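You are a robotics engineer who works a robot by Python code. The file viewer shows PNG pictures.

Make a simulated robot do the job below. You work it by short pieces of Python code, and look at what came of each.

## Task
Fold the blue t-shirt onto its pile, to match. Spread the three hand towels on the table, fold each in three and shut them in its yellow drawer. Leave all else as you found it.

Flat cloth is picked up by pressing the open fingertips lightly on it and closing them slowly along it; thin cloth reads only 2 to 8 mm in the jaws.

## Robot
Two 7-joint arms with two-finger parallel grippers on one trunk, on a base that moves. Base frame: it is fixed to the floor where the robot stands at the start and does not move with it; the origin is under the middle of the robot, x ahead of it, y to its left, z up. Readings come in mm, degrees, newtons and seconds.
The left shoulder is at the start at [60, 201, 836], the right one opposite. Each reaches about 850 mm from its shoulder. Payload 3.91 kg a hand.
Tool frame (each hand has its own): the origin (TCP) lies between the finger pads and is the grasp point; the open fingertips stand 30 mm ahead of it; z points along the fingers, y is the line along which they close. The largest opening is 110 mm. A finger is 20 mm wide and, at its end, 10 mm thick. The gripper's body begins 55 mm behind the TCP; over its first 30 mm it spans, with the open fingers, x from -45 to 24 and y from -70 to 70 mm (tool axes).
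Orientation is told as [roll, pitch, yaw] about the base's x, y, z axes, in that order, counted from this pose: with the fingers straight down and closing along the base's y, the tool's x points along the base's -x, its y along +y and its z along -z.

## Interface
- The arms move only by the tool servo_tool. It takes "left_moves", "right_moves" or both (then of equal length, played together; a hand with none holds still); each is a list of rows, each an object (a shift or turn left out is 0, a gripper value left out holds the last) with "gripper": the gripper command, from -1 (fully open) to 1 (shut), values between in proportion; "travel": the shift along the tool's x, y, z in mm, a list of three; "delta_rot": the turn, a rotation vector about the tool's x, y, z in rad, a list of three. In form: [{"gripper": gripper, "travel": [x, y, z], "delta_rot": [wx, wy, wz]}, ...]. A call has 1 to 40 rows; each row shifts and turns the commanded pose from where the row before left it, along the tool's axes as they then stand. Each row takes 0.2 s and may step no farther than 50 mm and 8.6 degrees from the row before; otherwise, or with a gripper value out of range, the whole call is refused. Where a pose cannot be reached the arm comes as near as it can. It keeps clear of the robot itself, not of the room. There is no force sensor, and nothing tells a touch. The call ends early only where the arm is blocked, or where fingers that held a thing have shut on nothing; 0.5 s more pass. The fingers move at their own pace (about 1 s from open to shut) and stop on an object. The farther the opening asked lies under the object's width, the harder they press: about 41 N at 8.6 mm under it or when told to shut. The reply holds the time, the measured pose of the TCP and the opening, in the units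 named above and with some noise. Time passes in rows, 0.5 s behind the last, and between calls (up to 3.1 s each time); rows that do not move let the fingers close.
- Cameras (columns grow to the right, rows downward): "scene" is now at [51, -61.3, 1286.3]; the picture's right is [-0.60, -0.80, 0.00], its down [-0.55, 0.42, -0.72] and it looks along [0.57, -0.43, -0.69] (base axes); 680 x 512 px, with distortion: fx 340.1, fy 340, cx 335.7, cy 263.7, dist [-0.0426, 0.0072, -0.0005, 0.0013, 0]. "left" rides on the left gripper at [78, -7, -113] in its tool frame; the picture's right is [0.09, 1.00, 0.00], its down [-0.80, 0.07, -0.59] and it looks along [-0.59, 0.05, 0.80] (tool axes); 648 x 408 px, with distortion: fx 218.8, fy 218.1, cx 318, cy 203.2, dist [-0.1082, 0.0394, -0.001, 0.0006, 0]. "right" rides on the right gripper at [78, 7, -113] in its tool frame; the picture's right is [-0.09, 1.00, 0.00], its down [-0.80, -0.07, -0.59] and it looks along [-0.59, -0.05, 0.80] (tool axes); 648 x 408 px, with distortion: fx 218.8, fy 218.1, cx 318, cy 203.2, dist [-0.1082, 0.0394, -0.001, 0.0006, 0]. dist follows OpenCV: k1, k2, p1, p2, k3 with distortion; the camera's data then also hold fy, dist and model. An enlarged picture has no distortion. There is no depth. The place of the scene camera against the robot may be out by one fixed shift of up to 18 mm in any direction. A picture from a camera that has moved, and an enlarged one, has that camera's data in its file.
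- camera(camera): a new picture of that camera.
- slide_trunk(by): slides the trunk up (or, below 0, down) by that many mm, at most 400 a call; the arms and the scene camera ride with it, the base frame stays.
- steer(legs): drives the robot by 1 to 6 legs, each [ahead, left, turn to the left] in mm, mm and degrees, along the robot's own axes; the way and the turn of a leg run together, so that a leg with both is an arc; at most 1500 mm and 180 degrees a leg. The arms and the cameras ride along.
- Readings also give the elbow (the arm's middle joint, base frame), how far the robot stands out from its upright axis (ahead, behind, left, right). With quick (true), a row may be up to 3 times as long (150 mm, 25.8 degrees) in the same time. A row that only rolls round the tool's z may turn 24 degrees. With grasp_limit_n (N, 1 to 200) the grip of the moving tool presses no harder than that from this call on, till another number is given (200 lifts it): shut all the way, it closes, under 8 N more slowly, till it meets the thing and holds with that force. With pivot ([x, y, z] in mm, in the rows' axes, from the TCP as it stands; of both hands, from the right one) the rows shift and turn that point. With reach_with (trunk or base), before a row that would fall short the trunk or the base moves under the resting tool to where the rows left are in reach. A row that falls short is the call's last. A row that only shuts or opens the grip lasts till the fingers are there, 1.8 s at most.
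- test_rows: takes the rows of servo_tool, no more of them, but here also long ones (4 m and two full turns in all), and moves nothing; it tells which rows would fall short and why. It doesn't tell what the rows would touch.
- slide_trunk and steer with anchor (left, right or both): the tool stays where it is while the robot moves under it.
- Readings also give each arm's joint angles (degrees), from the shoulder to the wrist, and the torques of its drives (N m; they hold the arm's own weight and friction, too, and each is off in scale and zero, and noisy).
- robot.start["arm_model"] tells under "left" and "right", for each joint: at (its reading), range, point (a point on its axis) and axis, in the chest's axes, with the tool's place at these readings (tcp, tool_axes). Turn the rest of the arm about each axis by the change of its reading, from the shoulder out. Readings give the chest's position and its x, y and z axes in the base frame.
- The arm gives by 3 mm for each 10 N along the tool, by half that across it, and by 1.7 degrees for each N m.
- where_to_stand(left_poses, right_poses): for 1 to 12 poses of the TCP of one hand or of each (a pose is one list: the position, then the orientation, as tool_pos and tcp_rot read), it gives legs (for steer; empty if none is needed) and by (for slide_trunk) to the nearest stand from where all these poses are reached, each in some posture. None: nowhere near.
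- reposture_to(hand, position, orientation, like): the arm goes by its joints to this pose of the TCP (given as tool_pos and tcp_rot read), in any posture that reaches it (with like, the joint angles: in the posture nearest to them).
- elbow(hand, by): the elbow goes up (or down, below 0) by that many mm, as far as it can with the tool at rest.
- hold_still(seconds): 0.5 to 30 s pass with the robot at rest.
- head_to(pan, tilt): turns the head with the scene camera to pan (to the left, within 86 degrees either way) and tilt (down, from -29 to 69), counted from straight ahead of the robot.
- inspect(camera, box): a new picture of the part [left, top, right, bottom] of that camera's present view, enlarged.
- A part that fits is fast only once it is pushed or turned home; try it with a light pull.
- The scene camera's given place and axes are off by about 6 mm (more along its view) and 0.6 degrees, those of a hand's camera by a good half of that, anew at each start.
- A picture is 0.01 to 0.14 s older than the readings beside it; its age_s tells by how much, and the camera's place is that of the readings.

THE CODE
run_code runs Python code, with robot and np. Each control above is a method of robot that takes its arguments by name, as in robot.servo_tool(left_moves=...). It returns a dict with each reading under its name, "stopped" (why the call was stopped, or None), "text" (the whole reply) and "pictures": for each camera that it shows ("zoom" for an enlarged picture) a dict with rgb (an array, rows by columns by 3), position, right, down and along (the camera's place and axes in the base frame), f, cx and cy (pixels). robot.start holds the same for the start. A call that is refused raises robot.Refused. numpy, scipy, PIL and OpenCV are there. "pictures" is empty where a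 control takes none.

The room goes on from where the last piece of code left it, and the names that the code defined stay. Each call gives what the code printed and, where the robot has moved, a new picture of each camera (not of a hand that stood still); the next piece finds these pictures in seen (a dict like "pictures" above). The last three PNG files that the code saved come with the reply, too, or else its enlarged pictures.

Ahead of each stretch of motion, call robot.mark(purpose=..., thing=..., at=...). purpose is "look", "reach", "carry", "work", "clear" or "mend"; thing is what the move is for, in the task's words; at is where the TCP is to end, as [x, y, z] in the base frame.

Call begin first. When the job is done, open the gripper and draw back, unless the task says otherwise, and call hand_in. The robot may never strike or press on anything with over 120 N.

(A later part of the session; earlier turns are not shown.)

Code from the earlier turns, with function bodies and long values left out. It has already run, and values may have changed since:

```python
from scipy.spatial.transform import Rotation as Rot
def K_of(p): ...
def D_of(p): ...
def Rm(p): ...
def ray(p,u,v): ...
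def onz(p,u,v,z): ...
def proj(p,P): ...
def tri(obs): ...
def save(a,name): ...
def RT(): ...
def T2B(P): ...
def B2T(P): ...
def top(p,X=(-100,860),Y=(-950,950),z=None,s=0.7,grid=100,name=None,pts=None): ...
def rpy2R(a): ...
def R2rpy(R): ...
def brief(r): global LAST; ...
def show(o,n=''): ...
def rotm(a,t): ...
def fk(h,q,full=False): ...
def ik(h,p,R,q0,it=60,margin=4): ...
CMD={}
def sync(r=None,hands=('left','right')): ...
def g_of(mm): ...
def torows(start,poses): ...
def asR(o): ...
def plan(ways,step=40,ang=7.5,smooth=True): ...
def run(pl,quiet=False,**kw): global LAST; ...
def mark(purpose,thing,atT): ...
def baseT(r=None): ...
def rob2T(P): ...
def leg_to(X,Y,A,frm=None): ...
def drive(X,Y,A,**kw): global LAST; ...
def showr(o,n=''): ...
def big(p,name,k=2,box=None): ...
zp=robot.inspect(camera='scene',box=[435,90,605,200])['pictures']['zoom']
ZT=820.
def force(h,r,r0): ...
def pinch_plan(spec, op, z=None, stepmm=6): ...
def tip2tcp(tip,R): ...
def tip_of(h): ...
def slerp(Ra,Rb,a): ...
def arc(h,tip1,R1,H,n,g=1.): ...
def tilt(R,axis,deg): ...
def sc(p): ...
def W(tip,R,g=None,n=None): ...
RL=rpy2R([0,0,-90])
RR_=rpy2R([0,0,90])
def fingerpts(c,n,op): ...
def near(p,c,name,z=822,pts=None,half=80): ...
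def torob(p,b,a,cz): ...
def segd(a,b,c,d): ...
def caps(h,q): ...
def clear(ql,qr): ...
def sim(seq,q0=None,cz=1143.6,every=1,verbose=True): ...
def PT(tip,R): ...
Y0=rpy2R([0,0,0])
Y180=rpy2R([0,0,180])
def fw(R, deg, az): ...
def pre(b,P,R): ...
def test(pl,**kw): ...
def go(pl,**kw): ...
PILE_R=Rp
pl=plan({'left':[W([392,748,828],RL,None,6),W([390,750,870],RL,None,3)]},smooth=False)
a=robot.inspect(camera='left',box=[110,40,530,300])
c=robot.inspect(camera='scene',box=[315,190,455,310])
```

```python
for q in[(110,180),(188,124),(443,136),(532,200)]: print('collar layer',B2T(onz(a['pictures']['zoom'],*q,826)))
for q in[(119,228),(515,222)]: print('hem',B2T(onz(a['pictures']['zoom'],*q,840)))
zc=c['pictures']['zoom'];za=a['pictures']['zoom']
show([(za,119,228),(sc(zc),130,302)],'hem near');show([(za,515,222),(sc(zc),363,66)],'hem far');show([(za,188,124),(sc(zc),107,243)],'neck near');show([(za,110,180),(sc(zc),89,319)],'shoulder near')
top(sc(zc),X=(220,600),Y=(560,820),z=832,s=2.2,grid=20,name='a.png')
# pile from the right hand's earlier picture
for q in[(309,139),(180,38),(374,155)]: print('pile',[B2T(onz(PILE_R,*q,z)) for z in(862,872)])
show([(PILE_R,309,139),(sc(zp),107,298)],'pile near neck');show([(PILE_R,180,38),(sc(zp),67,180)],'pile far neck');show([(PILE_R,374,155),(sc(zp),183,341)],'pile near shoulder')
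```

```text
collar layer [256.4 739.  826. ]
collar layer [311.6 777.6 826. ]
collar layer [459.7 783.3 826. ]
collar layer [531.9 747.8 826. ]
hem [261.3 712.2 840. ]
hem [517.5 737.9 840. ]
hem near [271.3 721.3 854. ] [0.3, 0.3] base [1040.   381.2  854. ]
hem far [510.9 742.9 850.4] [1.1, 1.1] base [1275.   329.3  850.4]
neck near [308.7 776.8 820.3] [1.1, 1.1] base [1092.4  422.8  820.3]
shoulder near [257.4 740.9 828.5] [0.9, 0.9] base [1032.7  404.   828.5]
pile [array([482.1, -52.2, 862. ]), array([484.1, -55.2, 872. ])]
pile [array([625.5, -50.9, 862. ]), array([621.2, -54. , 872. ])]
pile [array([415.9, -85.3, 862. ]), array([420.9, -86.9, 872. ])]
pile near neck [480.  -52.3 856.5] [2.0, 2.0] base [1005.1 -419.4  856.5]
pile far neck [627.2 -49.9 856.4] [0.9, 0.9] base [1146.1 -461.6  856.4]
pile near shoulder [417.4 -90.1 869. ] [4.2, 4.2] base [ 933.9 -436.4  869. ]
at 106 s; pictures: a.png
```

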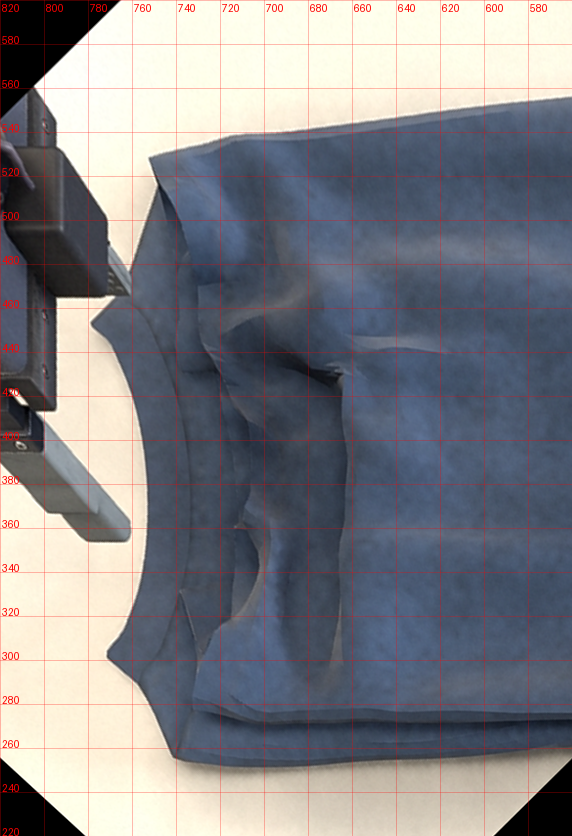

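```python
def trunk_outline(b):
    pts=np.array([[124,223],[150,170],[168,110],[180,0],[168,-110],[150,-170],[124,-223]],float)
    return pts@Rot.from_euler('z',b[2],degrees=True).as_matrix()[:2,:2].T+np.array(b[:2])
b2=tuple(baseT()[0])+(baseT()[1],)
def yaw(a): return rpy2R([0,0,a])
def carry_seq(b3,tl0=35,tr0=25,tl1=25,tr1=5,ax=12):
    seq=[(b2,{'left':PT([288,690,826],Y0),'right':PT([500,697,826],Y180)}),
         (b2,{'left':PT([280,560,1000],Y0),'right':PT([492,560,1000],Y180)}),
         (b2,{'left':PT([270,480,1215],Y0),'right':PT([482,480,1215],Y180)})]
    # turn in robot frame
    E=[fw(fw(yaw(180),tl0,-90),ax,0),fw(fw(yaw(0),tr0,-90),ax,0)]
    seq+=[((0,0,0),{'left':PT([470,106,1215],fw(yaw(-90),15,0)),'right':PT([470,-106,1215],fw(yaw(90),15,0))}),
          (b3,{'left':PT([657,-385,1215],E[0]),'right':PT([445,-385,1215],E[1])}),
          (b3,{'left':PT([657,-390,1150],E[0]),'right':PT([445,-390,1150],E[1])}),
          (b3,{'left':PT([657,-250,1020],slerp(E[0],fw(yaw(180),tl1,-90),.5)),'right':PT([445,-250,1020],slerp(E[1],fw(yaw(0),tr1,-90),.5))}),
          (b3,{'left':PT([657,-112,892],fw(yaw(180),tl1,-90)),'right':PT([445,-112,892],fw(yaw(0),tr1,-90))}),
          (b3,{'left':PT([657,-50,892],fw(yaw(180),tl1,-90)),'right':PT([445,-50,892],fw(yaw(0),tr1,-90))})]
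    return seq
for b3 in[(-60,-100,-35),(-60,-130,-30),(-60,-70,-30)]:
    print(b3,trunk_outline(b3).round().tolist());sim(carry_seq(b3))
```

```text
(-60, -100, -35) [[169.0, 12.0], [160.0, -47.0], [141.0, -106.0], [87.0, -203.0], [15.0, -286.0], [-35.0, -325.0], [-86.0, -354.0]]
0 {'left': (np.float64(0.0), [-31, 73, -13, 76, -8, 41, -12]), 'right': (np.float64(0.1), [4, 80, 10, 39, -34, 65, -122])} clear 88
1 {'left': (np.float64(0.0), [-51, 54, -12, 84, -5, 57, 1]), 'right': (np.float64(0.0), [11, 43, 12, 75, -31, 66, -123])} clear 88
2 {'left': (np.float64(0.0), [-63, 45, -11, 61, -4, 91, 10]), 'right': (np.float64(0.0), [11, 23, 16, 65, -26, 94, -133])} clear 59
3 {'left': (np.float64(0.0), [-39, 17, -13, 87, -22, 72, -60]), 'right': (np.float64(0.0), [-15, 17, 17, 88, -31, 75, -53])} clear 116
4 {'left': (np.float64(0.1), [-2, 56, 6, 20, -2, 76, -150]), 'right': (np.float64(0.1), [-40, 53, 5, 47, -45, 88, 12])} clear 65
5 {'left': (np.float64(0.0), [1, 54, 6, 36, -2, 63, -152]), 'right': (np.float64(0.0), [-38, 53, 4, 58, -46, 78, 18])} clear 66
6 {'left': (np.float64(0.0), [18, 48, 8, 60, 1, 52, -165]), 'right': (np.float64(0.0), [-43, 67, 9, 58, -39, 73, 29])} clear 67
7 {'left': (np.float64(0.0), [43, 56, 26, 62, -18, 53, -168]), 'right': (np.float64(0.0), [-48, 89, 14, 41, -34, 72, 32])} clear 80
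8 {'left': (np.float64(0.0), [55, 58, 40, 63, -29, 58, -168]), 'right': (np.float64(0.1), [-55, 96, 16, 27, -32, 78, 33])} clear 72
(-60, -130, -30) [[159.0, 1.0], [155.0, -58.0], [140.0, -119.0], [96.0, -220.0], [30.0, -309.0], [-15.0, -352.0], [-64.0, -385.0]]
0 {'left': (np.float64(0.0), [-31, 73, -13, 76, -8, 41, -12]), 'right': (np.float64(0.1), [4, 80, 10, 39, -34, 65, -122])} clear 88
1 {'left': (np.float64(0.0), [-51, 54, -12, 84, -5, 57, 1]), 'right': (np.float64(0.0), [11, 43, 12, 75, -31, 66, -123])} clear 88
2 {'left': (np.float64(0.0), [-63, 45, -11, 61, -4, 91, 10]), 'right': (np.float64(0.0), [11, 23, 16, 65, -26, 94, -133])} clear 59
3 {'left': (np.float64(0.0), [-39, 17, -13, 87, -22, 72, -60]), 'right': (np.float64(0.0), [-15, 17, 17, 88, -31, 75, -53])} clear 116
4 {'left': (np.float64(0.1), [-5, 59, 7, 17, -3, 78, -152]), 'right': (np.float64(0.0), [-40, 49, 4, 52, -45, 88, 17])} clear 61
5 {'left': (np.float64(0.0), [-2, 56, 8, 34, -2, 64, -153]), 'right': (np.float64(0.0), [-38, 50, 4, 63, -46, 78, 23])} clear 61
6 {'left': (np.float64(0.0), [16, 50, 9, 58, 0, 54, -166]), 'right': (np.float64(0.0), [-42, 65, 8, 61, -39, 73, 34])} clear 61
7 {'left': (np.float64(0.0), [40, 60, 30, 59, -22, 56, -168]), 'right': (np.float64(0.0), [-46, 88, 14, 43, -33, 71, 36])} clear 74
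8 {'left': (np.float64(0.1), [52, 62, 44, 59, -34, 62, -168]), 'right': (np.float64(0.1), [-53, 96, 15, 27, -32, 79, 36])} clear 64
(-60, -70, -30) [[159.0, 61.0], [155.0, 2.0], [140.0, -59.0], [96.0, -160.0], [30.0, -249.0], [-15.0, -292.0], [-64.0, -325.0]]
0 {'left': (np.float64(0.0), [-31, 73, -13, 76, -8, 41, -12]), 'right': (np.float64(0.1), [4, 80, 10, 39, -34, 65, -122])} clear 88
1 {'left': (np.float64(0.0), [-51, 54, -12, 84, -5, 57, 1]), 'right': (np.float64(0.0), [11, 43, 12, 75, -31, 66, -123])} clear 88
2 {'left': (np.float64(0.0), [-63, 45, -11, 61, -4, 91, 10]), 'right': (np.float64(0.0), [11, 23, 16, 65, -26, 94, -133])} clear 59
3 {'left': (np.float64(0.0), [-39, 17, -13, 87, -22, 72, -60]), 'right': (np.float64(0.0), [-15, 17, 17, 88, -31, 75, -53])} clear 116
4 {'left': (np.float64(14.8), [-9, 67, 8, 6, -6, 78, -148]), 'right': (np.float64(0.0), [-34, 47, 3, 53, -45, 85, 11])} clear 60
5 {'left': (np.float64(0.9), [-8, 72, 8, 6, -5, 76, -150]), 'right': (np.float64(0.0), [-32, 47, 2, 63, -46, 75, 17])} clear 65
6 {'left': (np.float64(0.0), [10, 56, 10, 51, -3, 55, -160]), 'right': (np.float64(0.0), [-37, 61, 7, 65, -40, 70, 29])} clear 71
7 {'left': (np.float64(0.0), [29, 61, 18, 56, -11, 54, -168]), 'right': (np.float64(0.0), [-41, 82, 12, 52, -34, 67, 33])} clear 79
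8 {'left': (np.float64(0.0), [41, 60, 30, 59, -22, 57, -168]), 'right': (np.float64(0.0), [-47, 88, 13, 43, -33, 71, 36])} clear 74
at 106 s; pictures: none, as the robot has not moved
```

```python
def stepR(R,op,dh,n):
    # lean about the horizontal axis across n so that the finger on the +n side is lower by dh
    ang=min(12,np.degrees(np.arctan(dh/(op+10))));return tilt(R,np.cross([0,0,1],n),ang)
OP=55;nLp=np.array([-np.sin(np.radians(6)),np.cos(np.radians(6)),0]);nRp=np.array([np.sin(np.radians(3)),np.cos(np.radians(3)),0])
RLp=yaw(6);RRp=yaw(177)
cL=np.array([289,717,0.]);cR=np.array([498,724,0.])
print(stepR(RLp,OP,6.7,nLp)[:,1])
pl=plan({'left':[W([350,745,885],yaw(-55),g_of(80)),W(cL+[0,0,885],stepR(RLp,OP,6.7,nLp),g_of(OP)),W(cL+[0,0,862],stepR(RLp,OP,6.7,nLp))],
         'right':[W([420,475,880],yaw(110),g_of(80)),W(cR+[0,-30,890],stepR(RRp,OP,6.7,nRp),g_of(OP)),W(cR+[0,0,862],stepR(RRp,OP,6.7,nRp))]},step=32)
mark('reach','blue t-shirt',cL+[0,0,855])
r=go(pl)
L=robot.camera(camera='left')['pictures']['left'];R=robot.camera(camera='right')['pictures']['right']
near(L,cL,'a.png',z=828,pts=fingerpts(cL,nLp,OP));near(R,cR,'b.png',z=828,pts=fingerpts(cR,nRp,OP))
```

```text
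[-0.1  1.  -0.1]
rows 16 every row is in reach
left T [289.  721.2 892.6] rpyT [-5.8  0.   5.8] open 54.5 q [-25.2, 67.8, -10.1, 73.2, -5.1, 48.3, -14.0] elbT [  62.3  682.1 1310. ]
right T [497.7 727.4 892. ] rpyT [  5.8   0.  177.1] open 55.0 q [-2.8, 86.6, 6.1, 19.2, -30.0, 81.7, -121.7] elbT [ 321.2  497.8 1169. ]
base T [-96.  354.6] 44.6 out [760.0, 290.0, 290.0, 290.0] chest z 1143.9 t 109.9 stopped None
err {'left': array([0.3, 1.1, 0.8]), 'right': array([-0.4,  0.3,  0.2])}
at 110 s; pictures: scene, right, left, a.png, b.png
```

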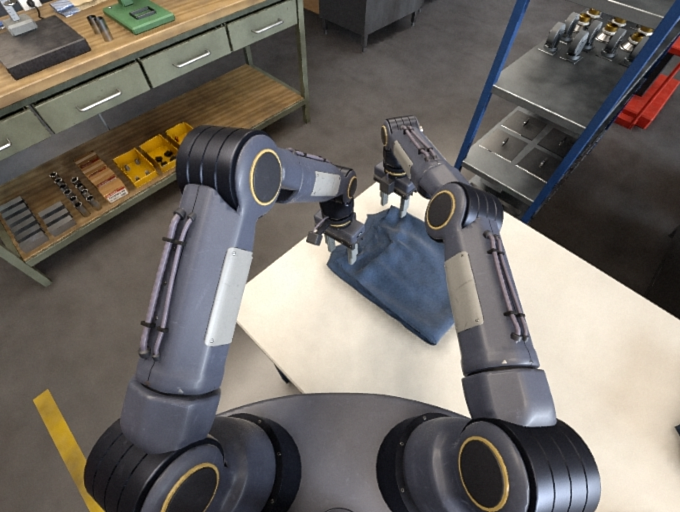

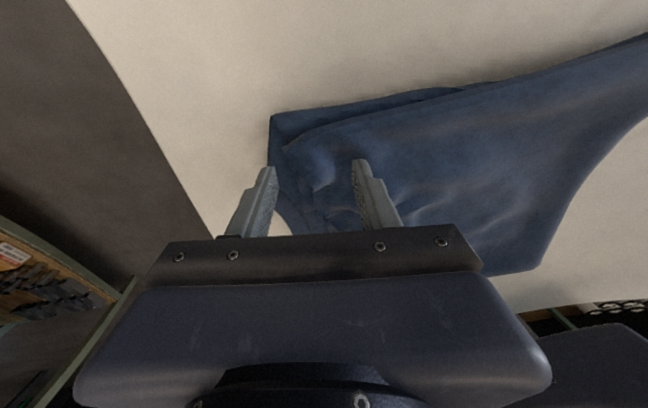

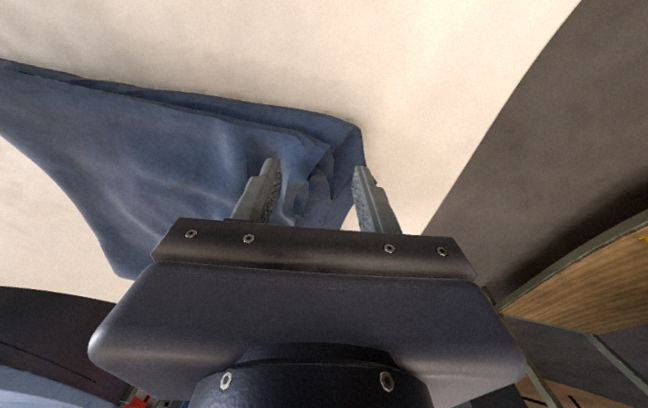

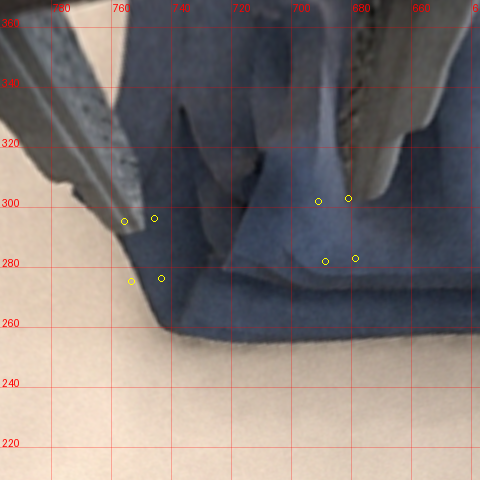

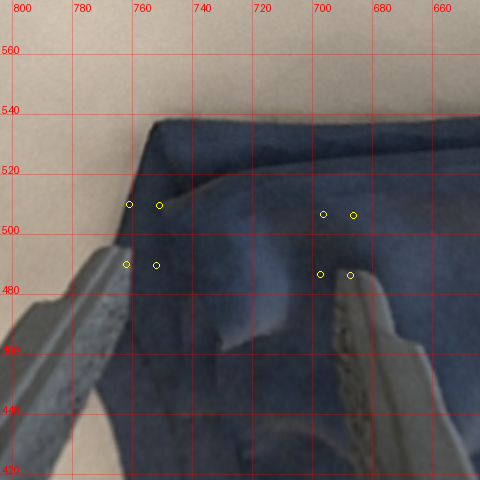

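```python
r=go(plan({'left':[W(cL+[0,0,823],CMD['left'][1],None,5)],'right':[W(cR+[0,0,823],CMD['right'][1],None,5)]}))
ops=[49,43,37,31,25,19,13,0,0,0];pl={'left':[],'right':[]}
for o in ops:
    oe=max(o,10)
    for h,c_,n_,R_,mx in(('left',cL,nLp,RLp,9),('right',cR,nRp,RRp,8)):
        ang=min(mx,np.degrees(np.arctan(6.7/(oe+10))));R=tilt(R_,np.cross([0,0,1],n_),ang)
        pl[h].append((tip2tcp(c_-n_*(OP-oe)/2+[0,0,822.6],R),R,g_of(o)))
mark('work','blue t-shirt',pl['left'][-1][0])
r=go(pl)
a=robot.inspect(camera='left',box=[230,80,410,200]);a=robot.inspect(camera='right',box=[230,80,410,200])
```

```text
rows 5 every row is in reach
left T [288.8 721.3 855.3] rpyT [-5.9 -0.1  5.7] open 54.7 q [-24.4, 72.3, -11.1, 71.8, -3.6, 45.0, -15.5] elbT [  75.6  683.2 1285. ]
right T [498.8 727.3 855.4] rpyT [  5.7   0.2 177.1] open 55.0 q [-1.9, 92.1, 5.8, 14.0, -30.1, 80.7, -122.9] elbT [ 316.5  502.6 1136. ]
base T [-96.  354.6] 44.6 out [760.0, 290.0, 290.0, 290.0] chest z 1143.4 t 111.3 stopped None
err {'left': array([0.1, 1.3, 2.5]), 'right': array([0.6, 0.2, 2.6])}
rows 10 every row is in reach
left T [292.3 701.4 857.3] rpyT [-9.  -0.7  6.1] open 8.4 q [-24.1, 72.1, -8.9, 72.6, -2.1, 44.8, -15.6] elbT [  74.1  684.8 1286. ]
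right T [496.8 707.7 856.4] rpyT [  7.8   0.3 177.1] open 7.2 q [-1.0, 86.8, 4.8, 24.7, -30.8, 77.4, -120.5] elbT [ 327.4  491.4 1163. ]
base T [-96.  354.7] 44.6 out [750.0, 290.0, 290.0, 290.0] chest z 1143.1 t 113.4 stopped None
err {'left': array([1.4, 2.1, 5.1]), 'right': array([-0.2,  2. ,  4.1])}
at 114 s; pictures: scene, right, left, 144_zoom.png, 145_zoom.png
```

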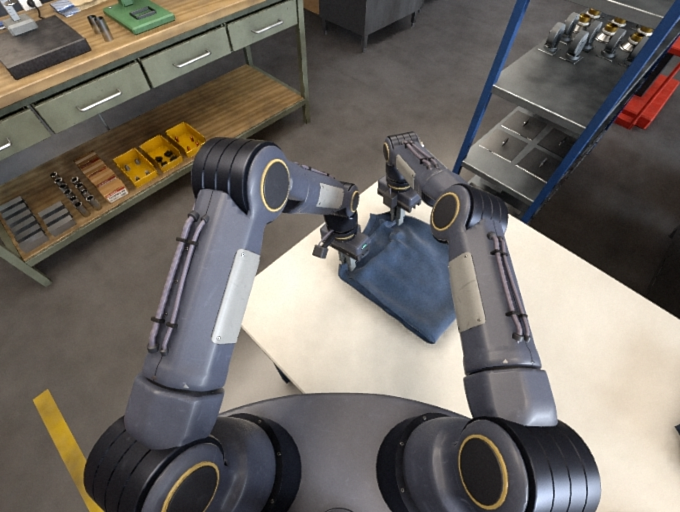

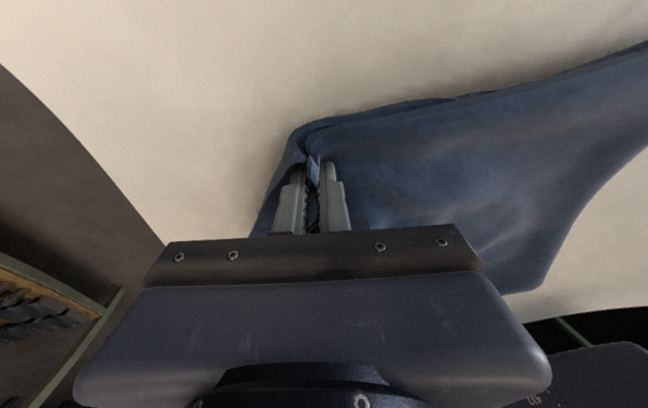

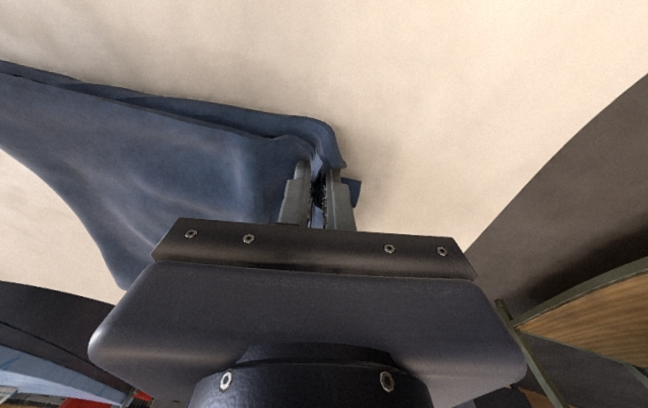

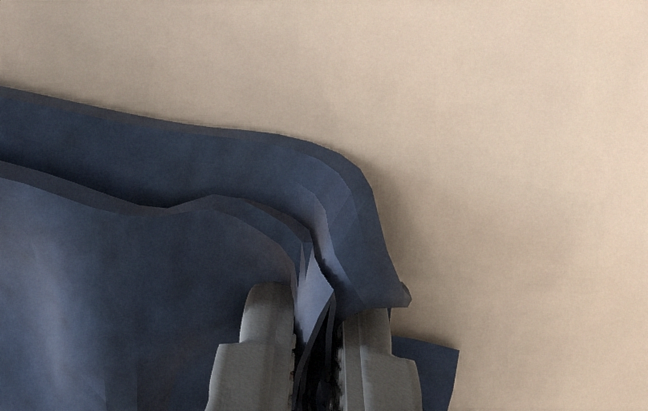

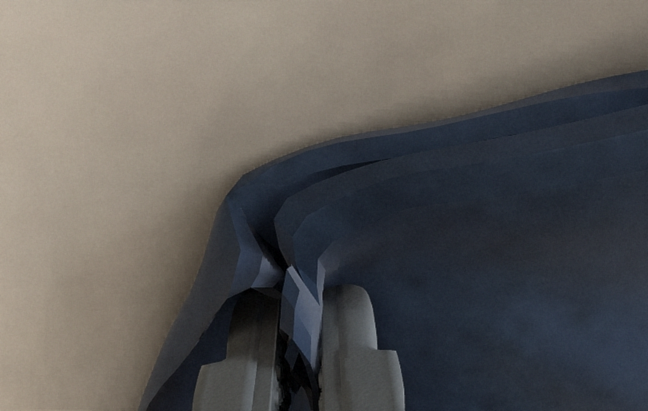

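```python
pl=plan({'left':[W([291,680,850],yaw(5)),W([287,610,950],yaw(3))],'right':[W([498,686,850],tilt(yaw(178),[1,0,0],-4)),W([499,615,950],yaw(180))]},step=24)
mark('carry','blue t-shirt',pl['left'][-1][0])
r=go(pl)
a=robot.inspect(camera='scene',box=[300,170,500,370])
```

```text
rows 8 every row is in reach
left T [287.3 610.8 980.8] rpyT [0.  0.2 3.3] open 7.9 q [-45.3, 58.3, -14.0, 82.9, -5.3, 51.9, -1.2] elbT [  40.1  590.1 1380. ]
right T [499.3 614.4 979.6] rpyT [   0.2    0.1 -179.9] open 7.0 q [5.7, 53.2, 7.7, 66.0, -29.8, 63.8, -122.4] elbT [ 345.7  377.5 1324. ]
base T [-96.  354.6] 44.6 out [680.0, 290.0, 300.0, 370.0] chest z 1143.0 t 115.9 stopped None
err {'left': array([0.3, 0.8, 0.8]), 'right': array([ 0.3, -0.6, -0.4])}
at 116 s; pictures: scene, right, left, 149_zoom.png
```

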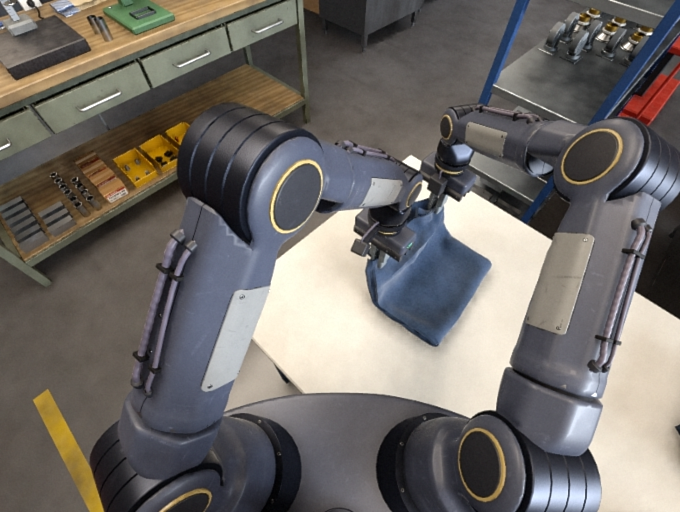

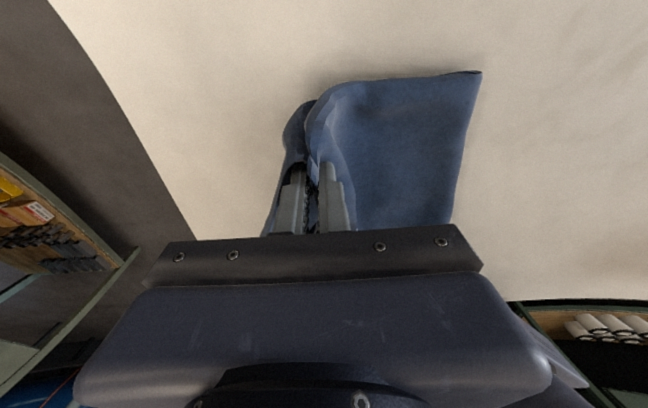

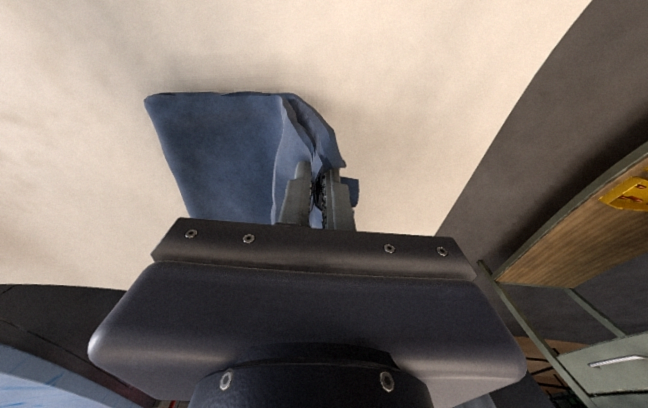

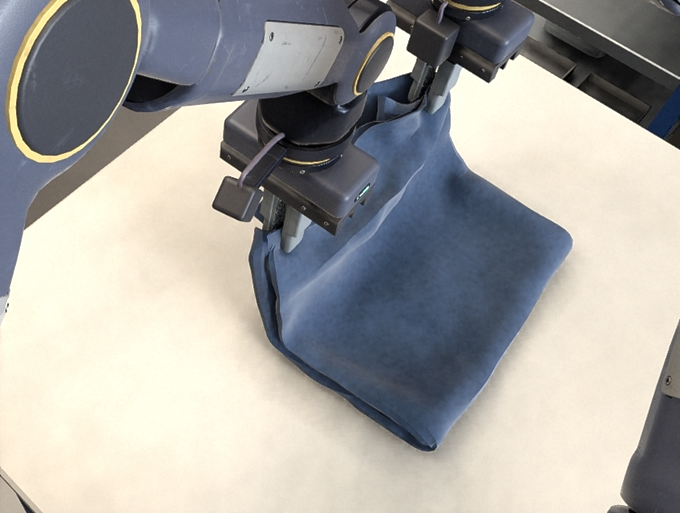

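```python
SP=214
def two(mid,phi,tl=0,tr=0,ax=0,dl=0,dr=0,sp=None):
    sp=sp or SP;u=np.array([np.cos(np.radians(phi)),np.sin(np.radians(phi)),0]);mid=np.array(mid,float)
    Rl=fw(fw(yaw(phi+dl),tl,phi+90),ax,phi+180);Rr=fw(fw(yaw(phi+180+dr),tr,phi+90),ax,phi+180)
    return W(mid-u*sp/2,Rl),W(mid+u*sp/2,Rr)
def ways2(lst): return {'left':[x[0] for x in lst],'right':[x[1] for x in lst]}
hd=baseT()[1]
m1=np.array([385,520,1080.]);m2=np.array([365,500,1190.]);m3=rob2T([560,60,1220])
lst=[two(m1,0,dl=3),two(m2,-8,tl=5,tr=5,dl=3)]
for a in(.25,.5,.75,1): lst.append(two(m2*(1-a)+m3*a+[0,0,30*np.sin(np.pi*a)*0.6],-8+(hd-120+8)*a,tl=5+20*a,tr=5+15*a,ax=6*a,dl=3+7*a))
pl=plan(ways2(lst),step=26,ang=5)
print([round(np.linalg.norm((l[0]+l[1][:,2]*30)-(r_[0]+r_[1][:,2]*30))) for l,r_ in zip(pl['left'],pl['right'])])
mark('carry','blue t-shirt',pl['left'][-1][0])
r=go(pl)
```

```text
[212, 212, 213, 213, 213, 214, 214, 214, 215, 215, 215, 214, 213, 212, 213, 214, 214, 214, 214, 214, 214, 214, 214, 214, 214, 214, 214, 214]
rows 28 every row is in reach
left T [ 222.   888.6 1247. ] rpyT [ 25.9   1.7 -66.3] open 7.9 q [-18.0, 28.0, -5.5, 68.4, -15.4, 62.5, -97.6] elbT [-128.   686.8 1441. ]
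right T [ 277.5  682.  1247.6] rpyT [-20.2  -6.1 104.7] open 6.7 q [-31.4, 27.7, 9.1, 78.6, -37.6, 76.3, -13.1] elbT [ 201.1  330.6 1453. ]
base T [-96.  354.6] 44.6 out [630.0, 290.0, 320.0, 300.0] chest z 1143.9 t 123.0 stopped None
err {'left': array([-0.1,  0.4, -0. ]), 'right': array([-0.9,  0.4, -0.4])}
at 123 s; pictures: scene, right, left
```

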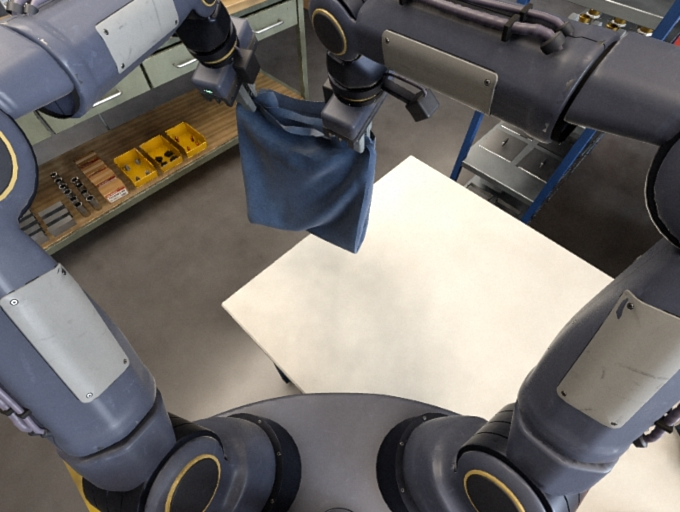

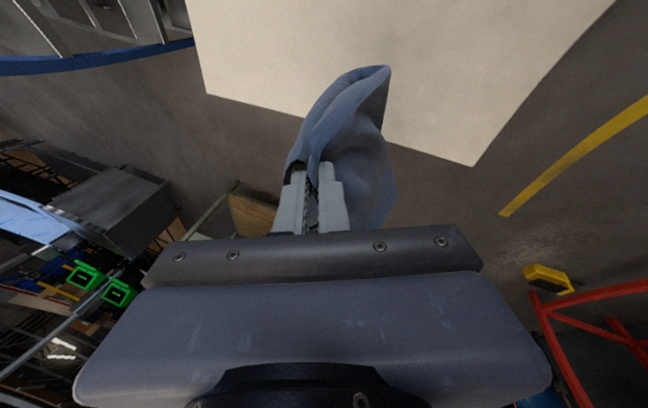

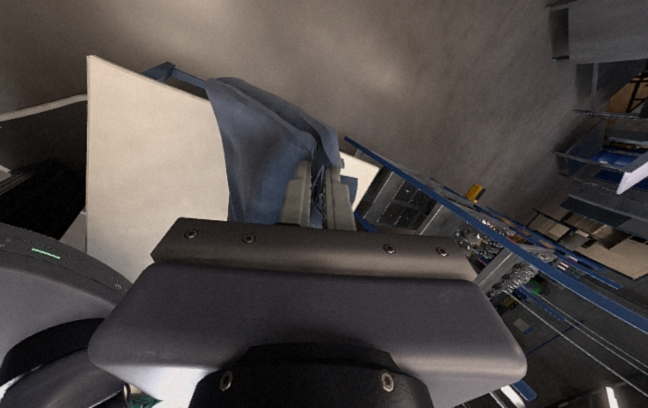

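```python
b3=(-65,-100,-35);mid=(-92,130,5)
legs=[leg_to(*mid),leg_to(*b3,frm=(np.array(mid[:2]),mid[2]))]
print(legs)
mark('carry','blue t-shirt',[520,-330,1247])
r=robot.steer(legs=legs);brief(r);sync(r)
```

```text
[[-92.45730049813099, -209.72762639517595, -39.6], [87.37193332166886, -219.60748519659526, -40.0]]
left T [ 526.3 -321.4 1247.3] rpyT [  25.9    1.7 -145.9] open 7.9 q [-17.9, 28.0, -5.4, 68.3, -15.3, 62.5, -97.6] elbT [ 265.   -13.1 1441. ]
right T [ 332.7 -413.3 1247.6] rpyT [-20.2  -6.1  25. ] open 6.5 q [-31.4, 27.7, 9.1, 78.6, -37.6, 76.3, -13.1] elbT [ -26.5 -400.4 1453. ]
base T [ -53.8 -103.7] -34.8 out [640.0, 290.0, 320.0, 300.0] chest z 1143.9 t 127.9 stopped None
at 128 s; pictures: scene, right, left
```

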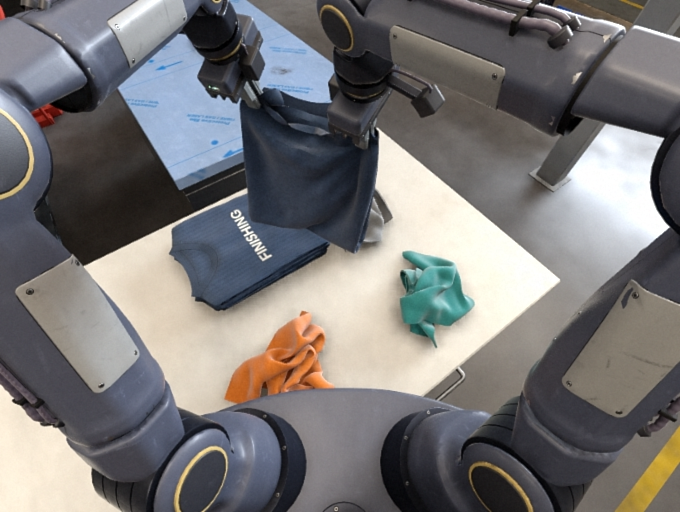

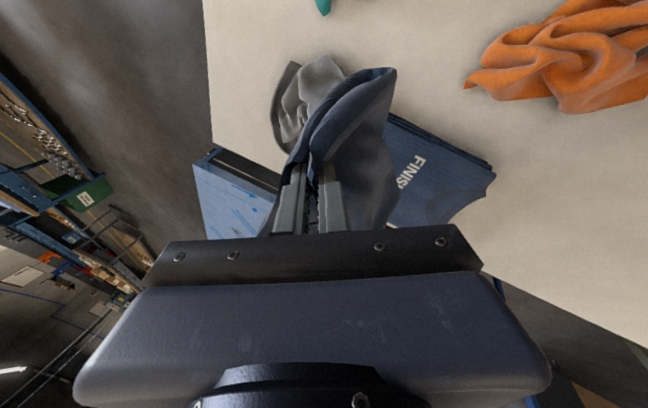

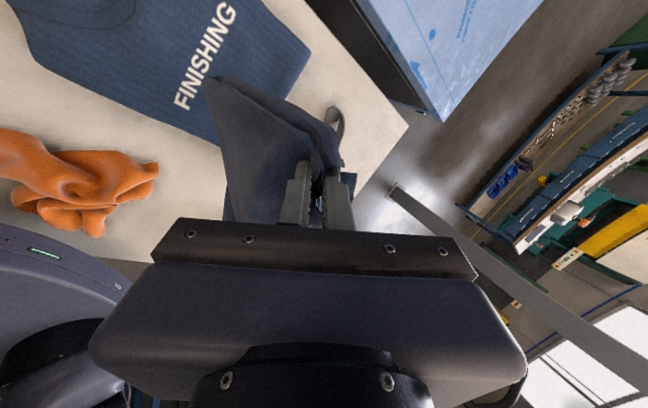

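```python
S7=seen['scene'];L7=seen['left'];R7=seen['right']
zq=robot.inspect(camera='scene',box=[150,170,400,330])['pictures']['zoom']
top(sc(zq),X=(350,780),Y=(-480,20),z=871,s=1.6,grid=50,name='a.png')
top(L7,X=(350,780),Y=(-480,20),z=871,s=1.6,grid=50,name='b.png')
top(R7,X=(350,780),Y=(-480,20),z=871,s=1.6,grid=50,name='c.png')
show([(sc(S7),357,251),(R7,396,69)],'bottom corner (right hand)');show([(sc(S7),249,220),(L7,207,79)],'bottom corner (left hand)')
print(tip_of('left'),tip_of('right'))
print(B2T(onz(sc(S7),560,280,ZT)),B2T(onz(L7,409,125,ZT)))
```

```text
bottom corner (right hand) [ 304.9 -399.2  967.3] [3.4, 3.4] base [ 733.3 -697.1  967.3]
bottom corner (left hand) [ 532.8 -259.1  942.8] [4.4, 4.4] base [ 992.9 -632.4  942.8]
[ 534.3 -331.8 1220.3] [ 339.8 -421.4 1219.6]
[   6.  -841.4  820. ] [ 761.6 -841.   820. ]
at 130 s; pictures: a.png, b.png, c.png
```

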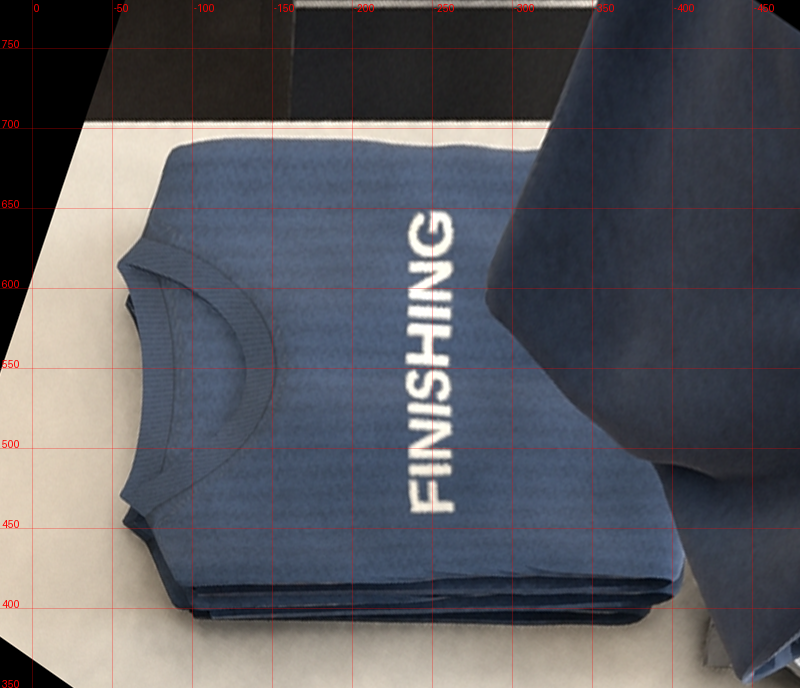

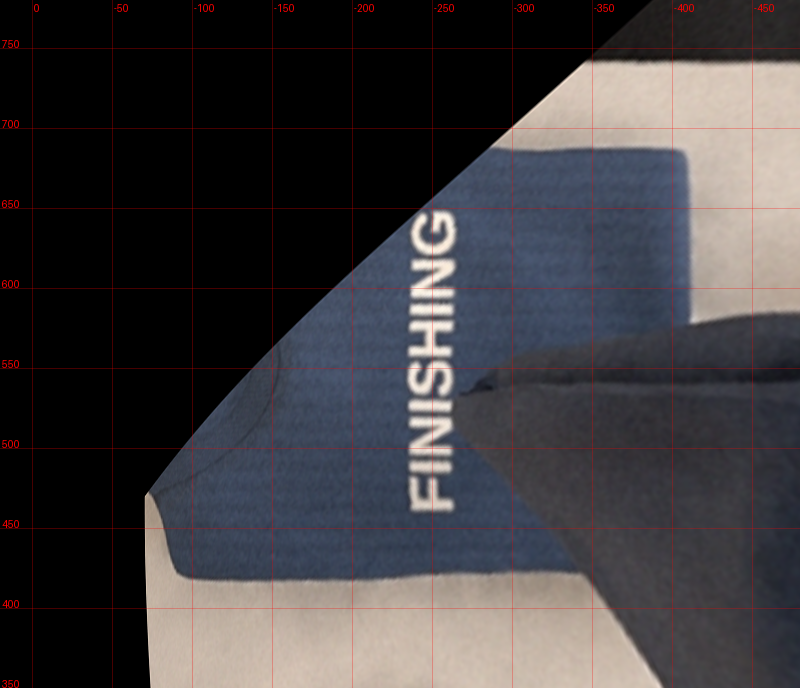

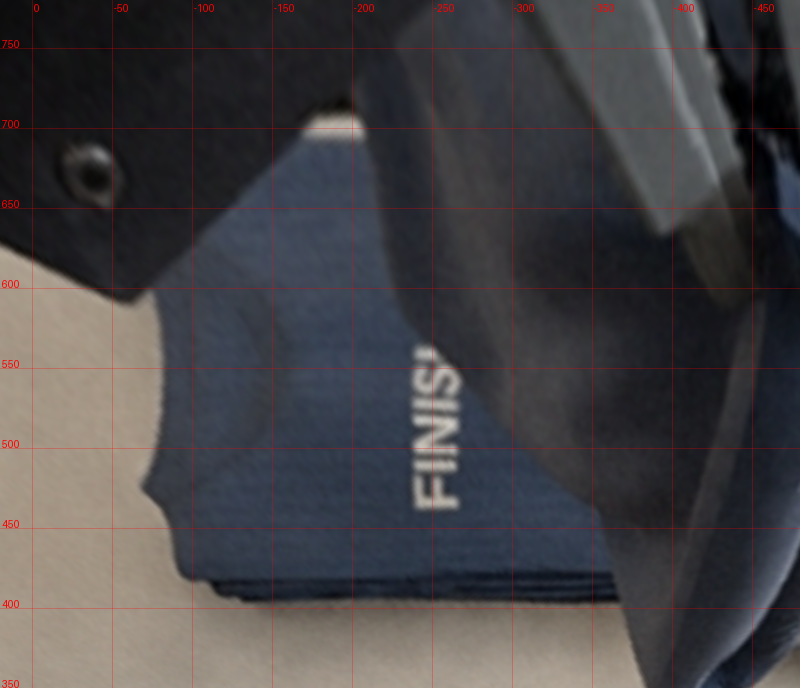

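```python
m0=(tip_of('left')+tip_of('right'))/2;m1=np.array([554,-412,1190.])
lst=[two((m0+m1)/2+[0,0,8],-168,tl=32,tr=23,ax=10,dl=11),two(m1,-180,tl=38,tr=25,ax=13,dl=12)]
pl=plan(ways2(lst),step=18,ang=4)
mark('carry','blue t-shirt',pl['left'][-1][0])
r=go(pl)
```

```text
rows 10 every row is in reach
left T [ 655.2 -393.5 1212.8] rpyT [  39.7    5.5 -170.6] open 7.9 q [-0.4, 54.2, 10.2, 30.0, -3.9, 65.5, -138.4] elbT [ 371.7  -74.8 1330. ]
right T [ 441.1 -398.7 1216.4] rpyT [-24.8 -13.    0.2] open 6.2 q [-39.3, 49.6, 1.3, 55.0, -42.9, 80.2, 12.9] elbT [  86.5 -353.  1406. ]
base T [ -53.8 -103.7] -34.8 out [780.0, 290.0, 340.0, 300.0] chest z 1144.0 t 133.0 stopped None
err {'left': array([-0.5,  0.1, -0.2]), 'right': array([ 0.2,  0.6, -0.1])}
at 133 s; pictures: scene, right, left
```

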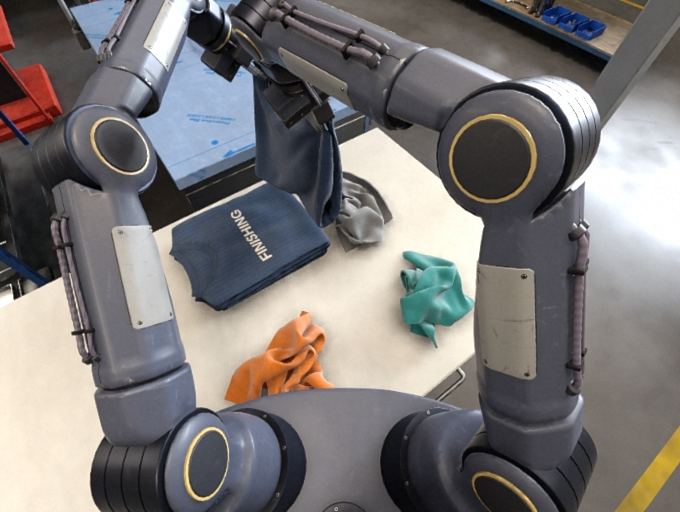

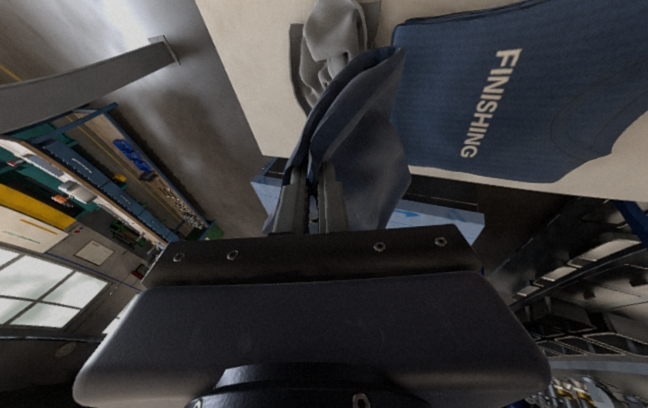

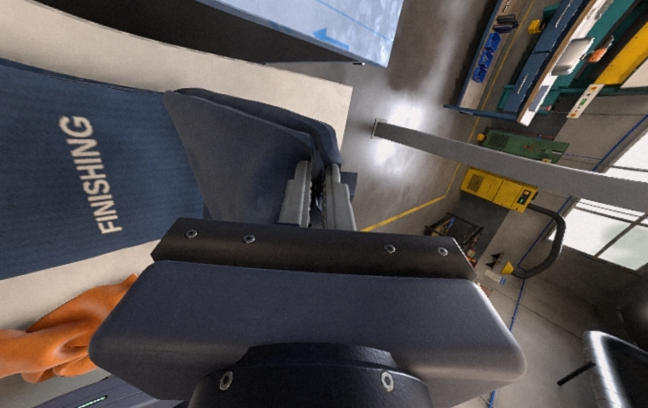

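```python
S8=seen['scene'];L8=seen['left'];R8=seen['right']
show([(sc(S8),257,176),(L8,163,93),(R8,410,176)],'far bottom corner')
show([(sc(S8),321,227),(R8,404,49)],'near bottom corner')
a=robot.inspect(camera='scene',box=[235,100,385,260]);big(R8,'a.png',3,(250,20,450,240));big(L8,'b.png',3,(140,60,380,240));save(a['pictures']['zoom']['rgb'],'c.png')
```

```text
far bottom corner [ 691.2 -353.   906.3] [1.7, 0.4, 1.7] base [1115.5 -769.8  906.3]
near bottom corner [ 436.8 -391.5  916.7] [2.9, 2.9] base [ 861.3 -729.6  916.7]
at 134 s; pictures: a.png, b.png, c.png
```

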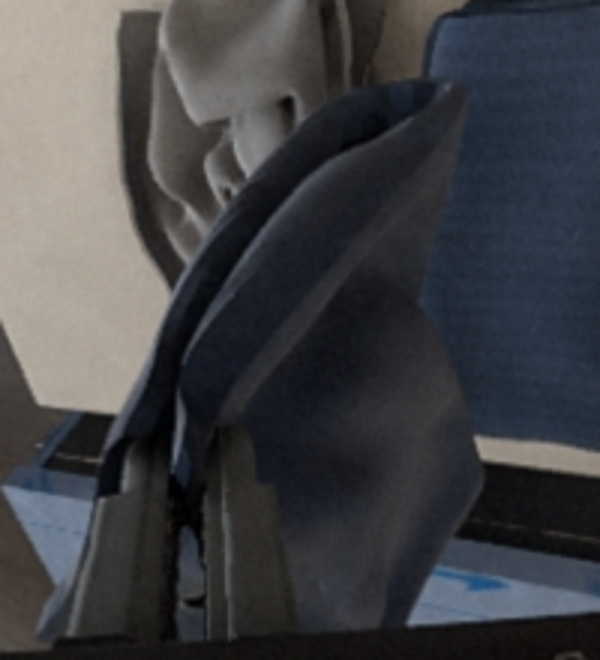

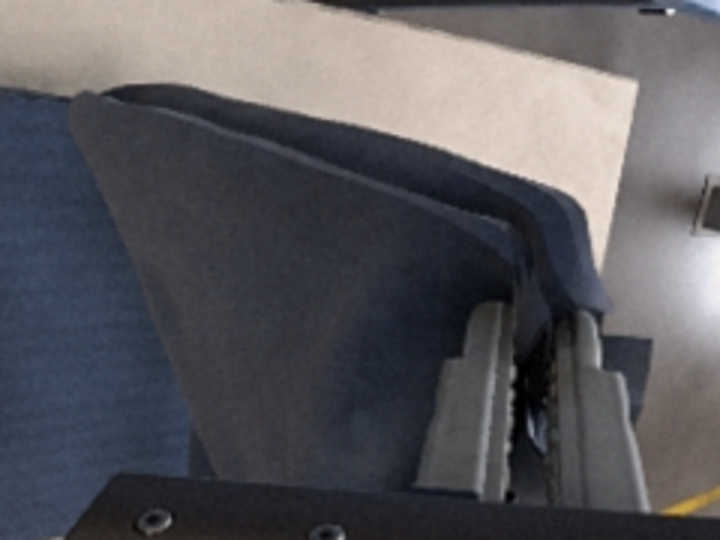

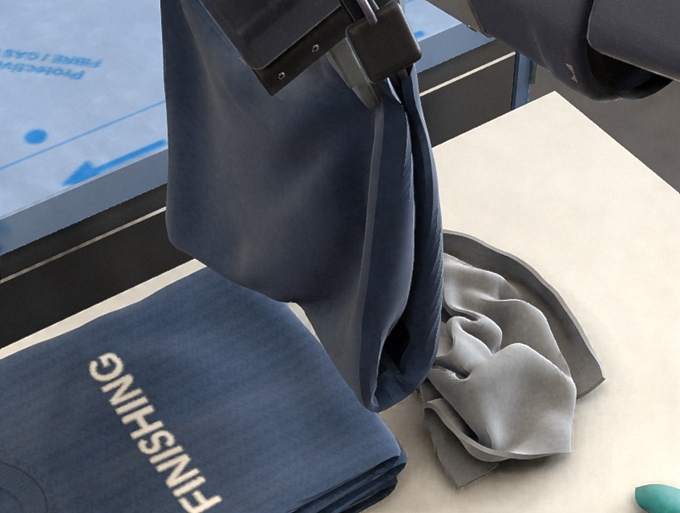

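```python
lst=[two([553,-465,1172],-180,tl=48,tr=32,ax=13,dl=12),two([553,-452,1156],-180,tl=47,tr=30,ax=13,dl=12),two([553,-410,1148],-180,tl=44,tr=27,ax=12,dl=12),
     two([553,-360,1126],-180,tl=40,tr=24,ax=10,dl=12),two([553,-310,1090],-180,tl=36,tr=20,ax=8,dl=12)]
pl=plan(ways2(lst),step=16,ang=4)
mark('carry','blue t-shirt',[660,-139,920])
r=go(pl)
a=robot.inspect(camera='scene',box=[160,120,385,320])
```

```text
rows 17 every row is in reach
left T [ 656.8 -292.  1113.7] rpyT [  36.8    0.7 -170.4] open 7.9 q [15.1, 46.3, 14.1, 55.8, -0.2, 54.3, -147.8] elbT [ 382.4    7.3 1342. ]
right T [ 442.1 -299.4 1118. ] rpyT [-20.1  -8.1  -0. ] open 6.2 q [-44.1, 58.3, 2.9, 59.9, -38.9, 76.4, 23.5] elbT [ 120.2 -317.2 1380. ]
base T [ -53.8 -103.8] -34.8 out [720.0, 290.0, 420.0, 300.0] chest z 1144.0 t 138.2 stopped None
err {'left': array([ 0.2,  0.3, -0.3]), 'right': array([0. , 0.3, 0.1])}
at 138 s; pictures: scene, right, left, 163_zoom.png
```

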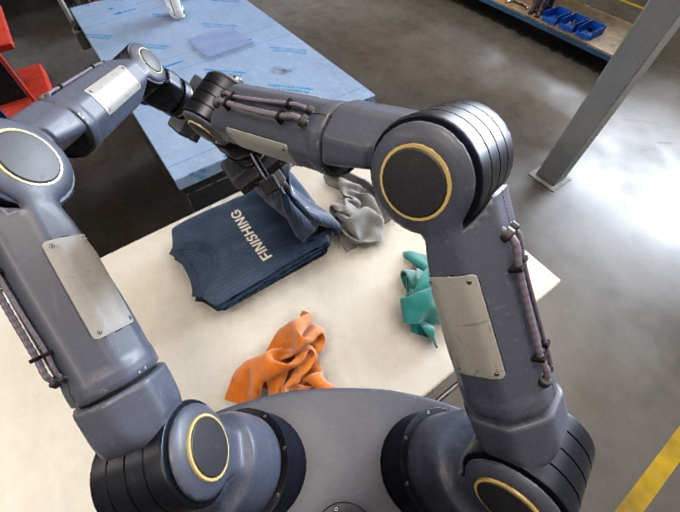

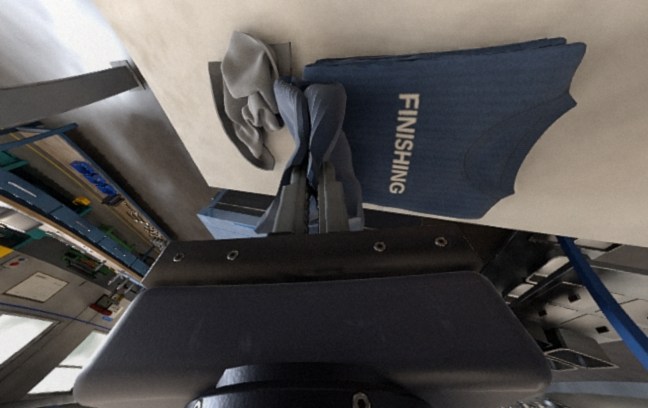

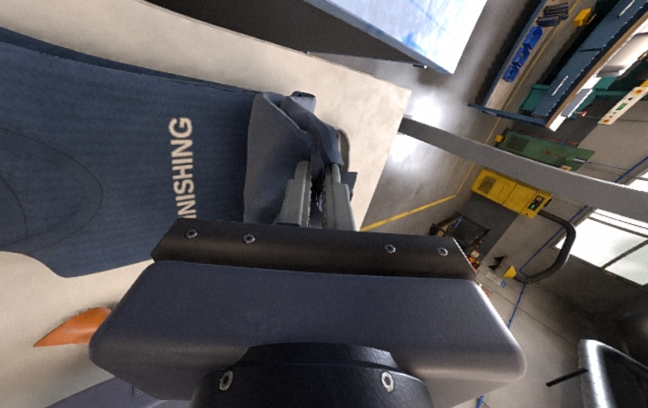

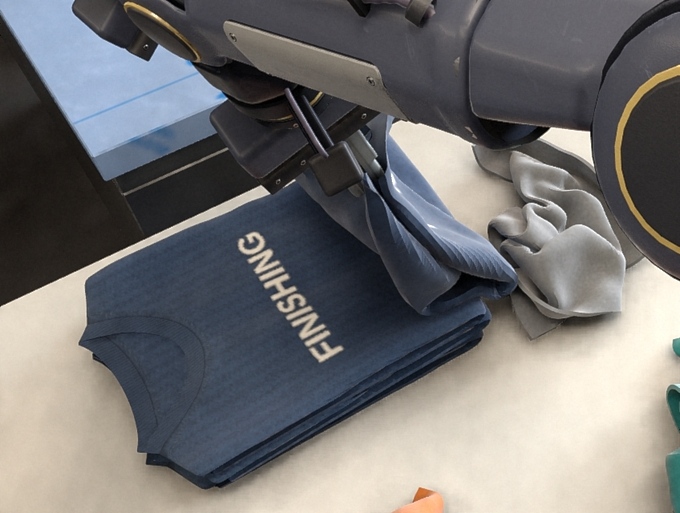

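```python
za=a['pictures']['zoom'];L9=seen['left'];R9=seen['right']
show([(sc(za),516,282),(R9,278,78)],'near fold corner');show([(sc(za),420,314),(R9,345,87)],'near hem belly')
print(B2T(onz(L9,315,96,885)),B2T(onz(L9,255,94,885)))
top(R9,X=(350,780),Y=(-520,-100),z=878,s=1.6,grid=50,name='a.png');top(L9,X=(350,780),Y=(-520,-100),z=878,s=1.6,grid=50,name='b.png')
```

```text
near fold corner [ 430.6 -450.8  872.3] [1.4, 1.4] base [ 837.5 -784.2  872.3]
near hem belly [ 447.6 -343.3  879. ] [1.5, 1.5] base [ 886.1 -687.   879. ]
[ 697.2 -451.4  885. ] [ 686.8 -345.9  885. ]
at 138 s; pictures: a.png, b.png
```

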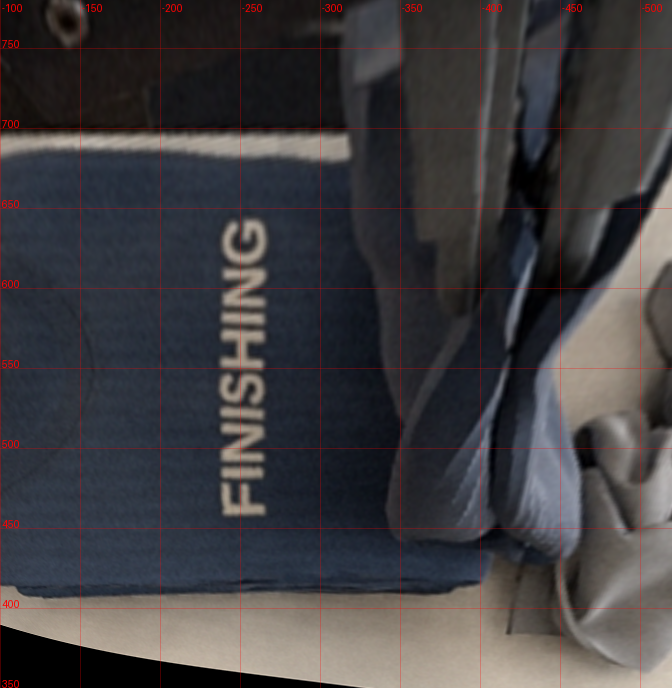

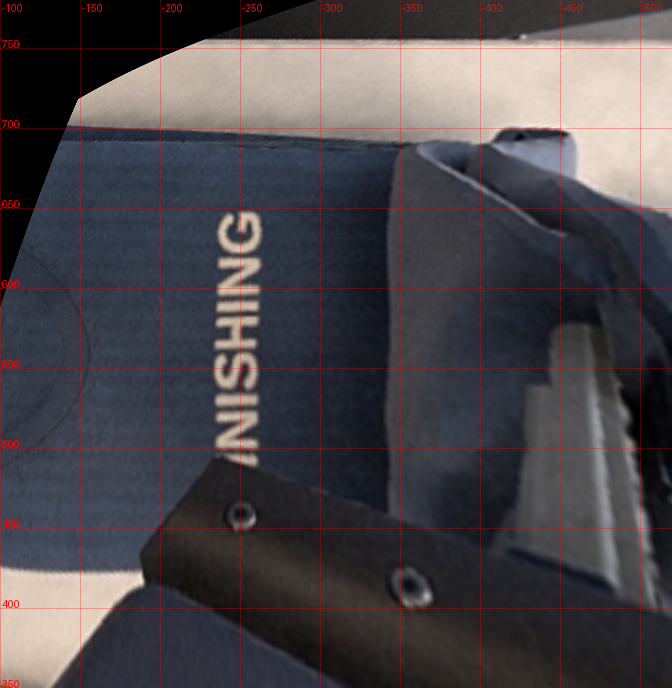

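```python
lst=[two([546,-296,1112],-180,tl=36,tr=20,ax=8,dl=12),two([545,-272,1092],-180,tl=35,tr=18,ax=7,dl=12),two([547,-235,1035],-180,tl=33,tr=15,ax=5,dl=12)]
pl=plan(ways2(lst),step=12,ang=4)
r=go(pl)
a=robot.inspect(camera='scene',box=[160,140,385,330])
top(seen['right'] if False else robot.camera(camera='right')['pictures']['right'],X=(350,780),Y=(-520,-50),z=878,s=1.4,grid=50,name='a.png');top(robot.camera(camera='left')['pictures']['left'],X=(350,780),Y=(-520,-50),z=878,s=1.4,grid=50,name='b.png');save(a['pictures']['zoom']['rgb'],'c.png')
```

```text
rows 12 every row is in reach
left T [ 651.  -218.1 1059.3] rpyT [  33.5   -1.8 -169.9] open 7.9 q [23.5, 43.8, 13.2, 65.1, 2.5, 52.0, -155.1] elbT [ 382.9   45.2 1342. ]
right T [ 437.  -226.6 1063.6] rpyT [-15.   -4.7  -0.1] open 6.2 q [-47.0, 65.2, 5.2, 58.6, -34.6, 75.0, 28.2] elbT [ 142.7 -289.  1353.9]
base T [ -53.8 -103.8] -34.8 out [680.0, 290.0, 460.0, 300.0] chest z 1144.1 t 141.3 stopped None
err {'left': array([-0.8,  0.5, -0.8]), 'right': array([-0.4,  0.6, -0.3])}
at 142 s; pictures: scene, right, left, a.png, b.png, c.png
```

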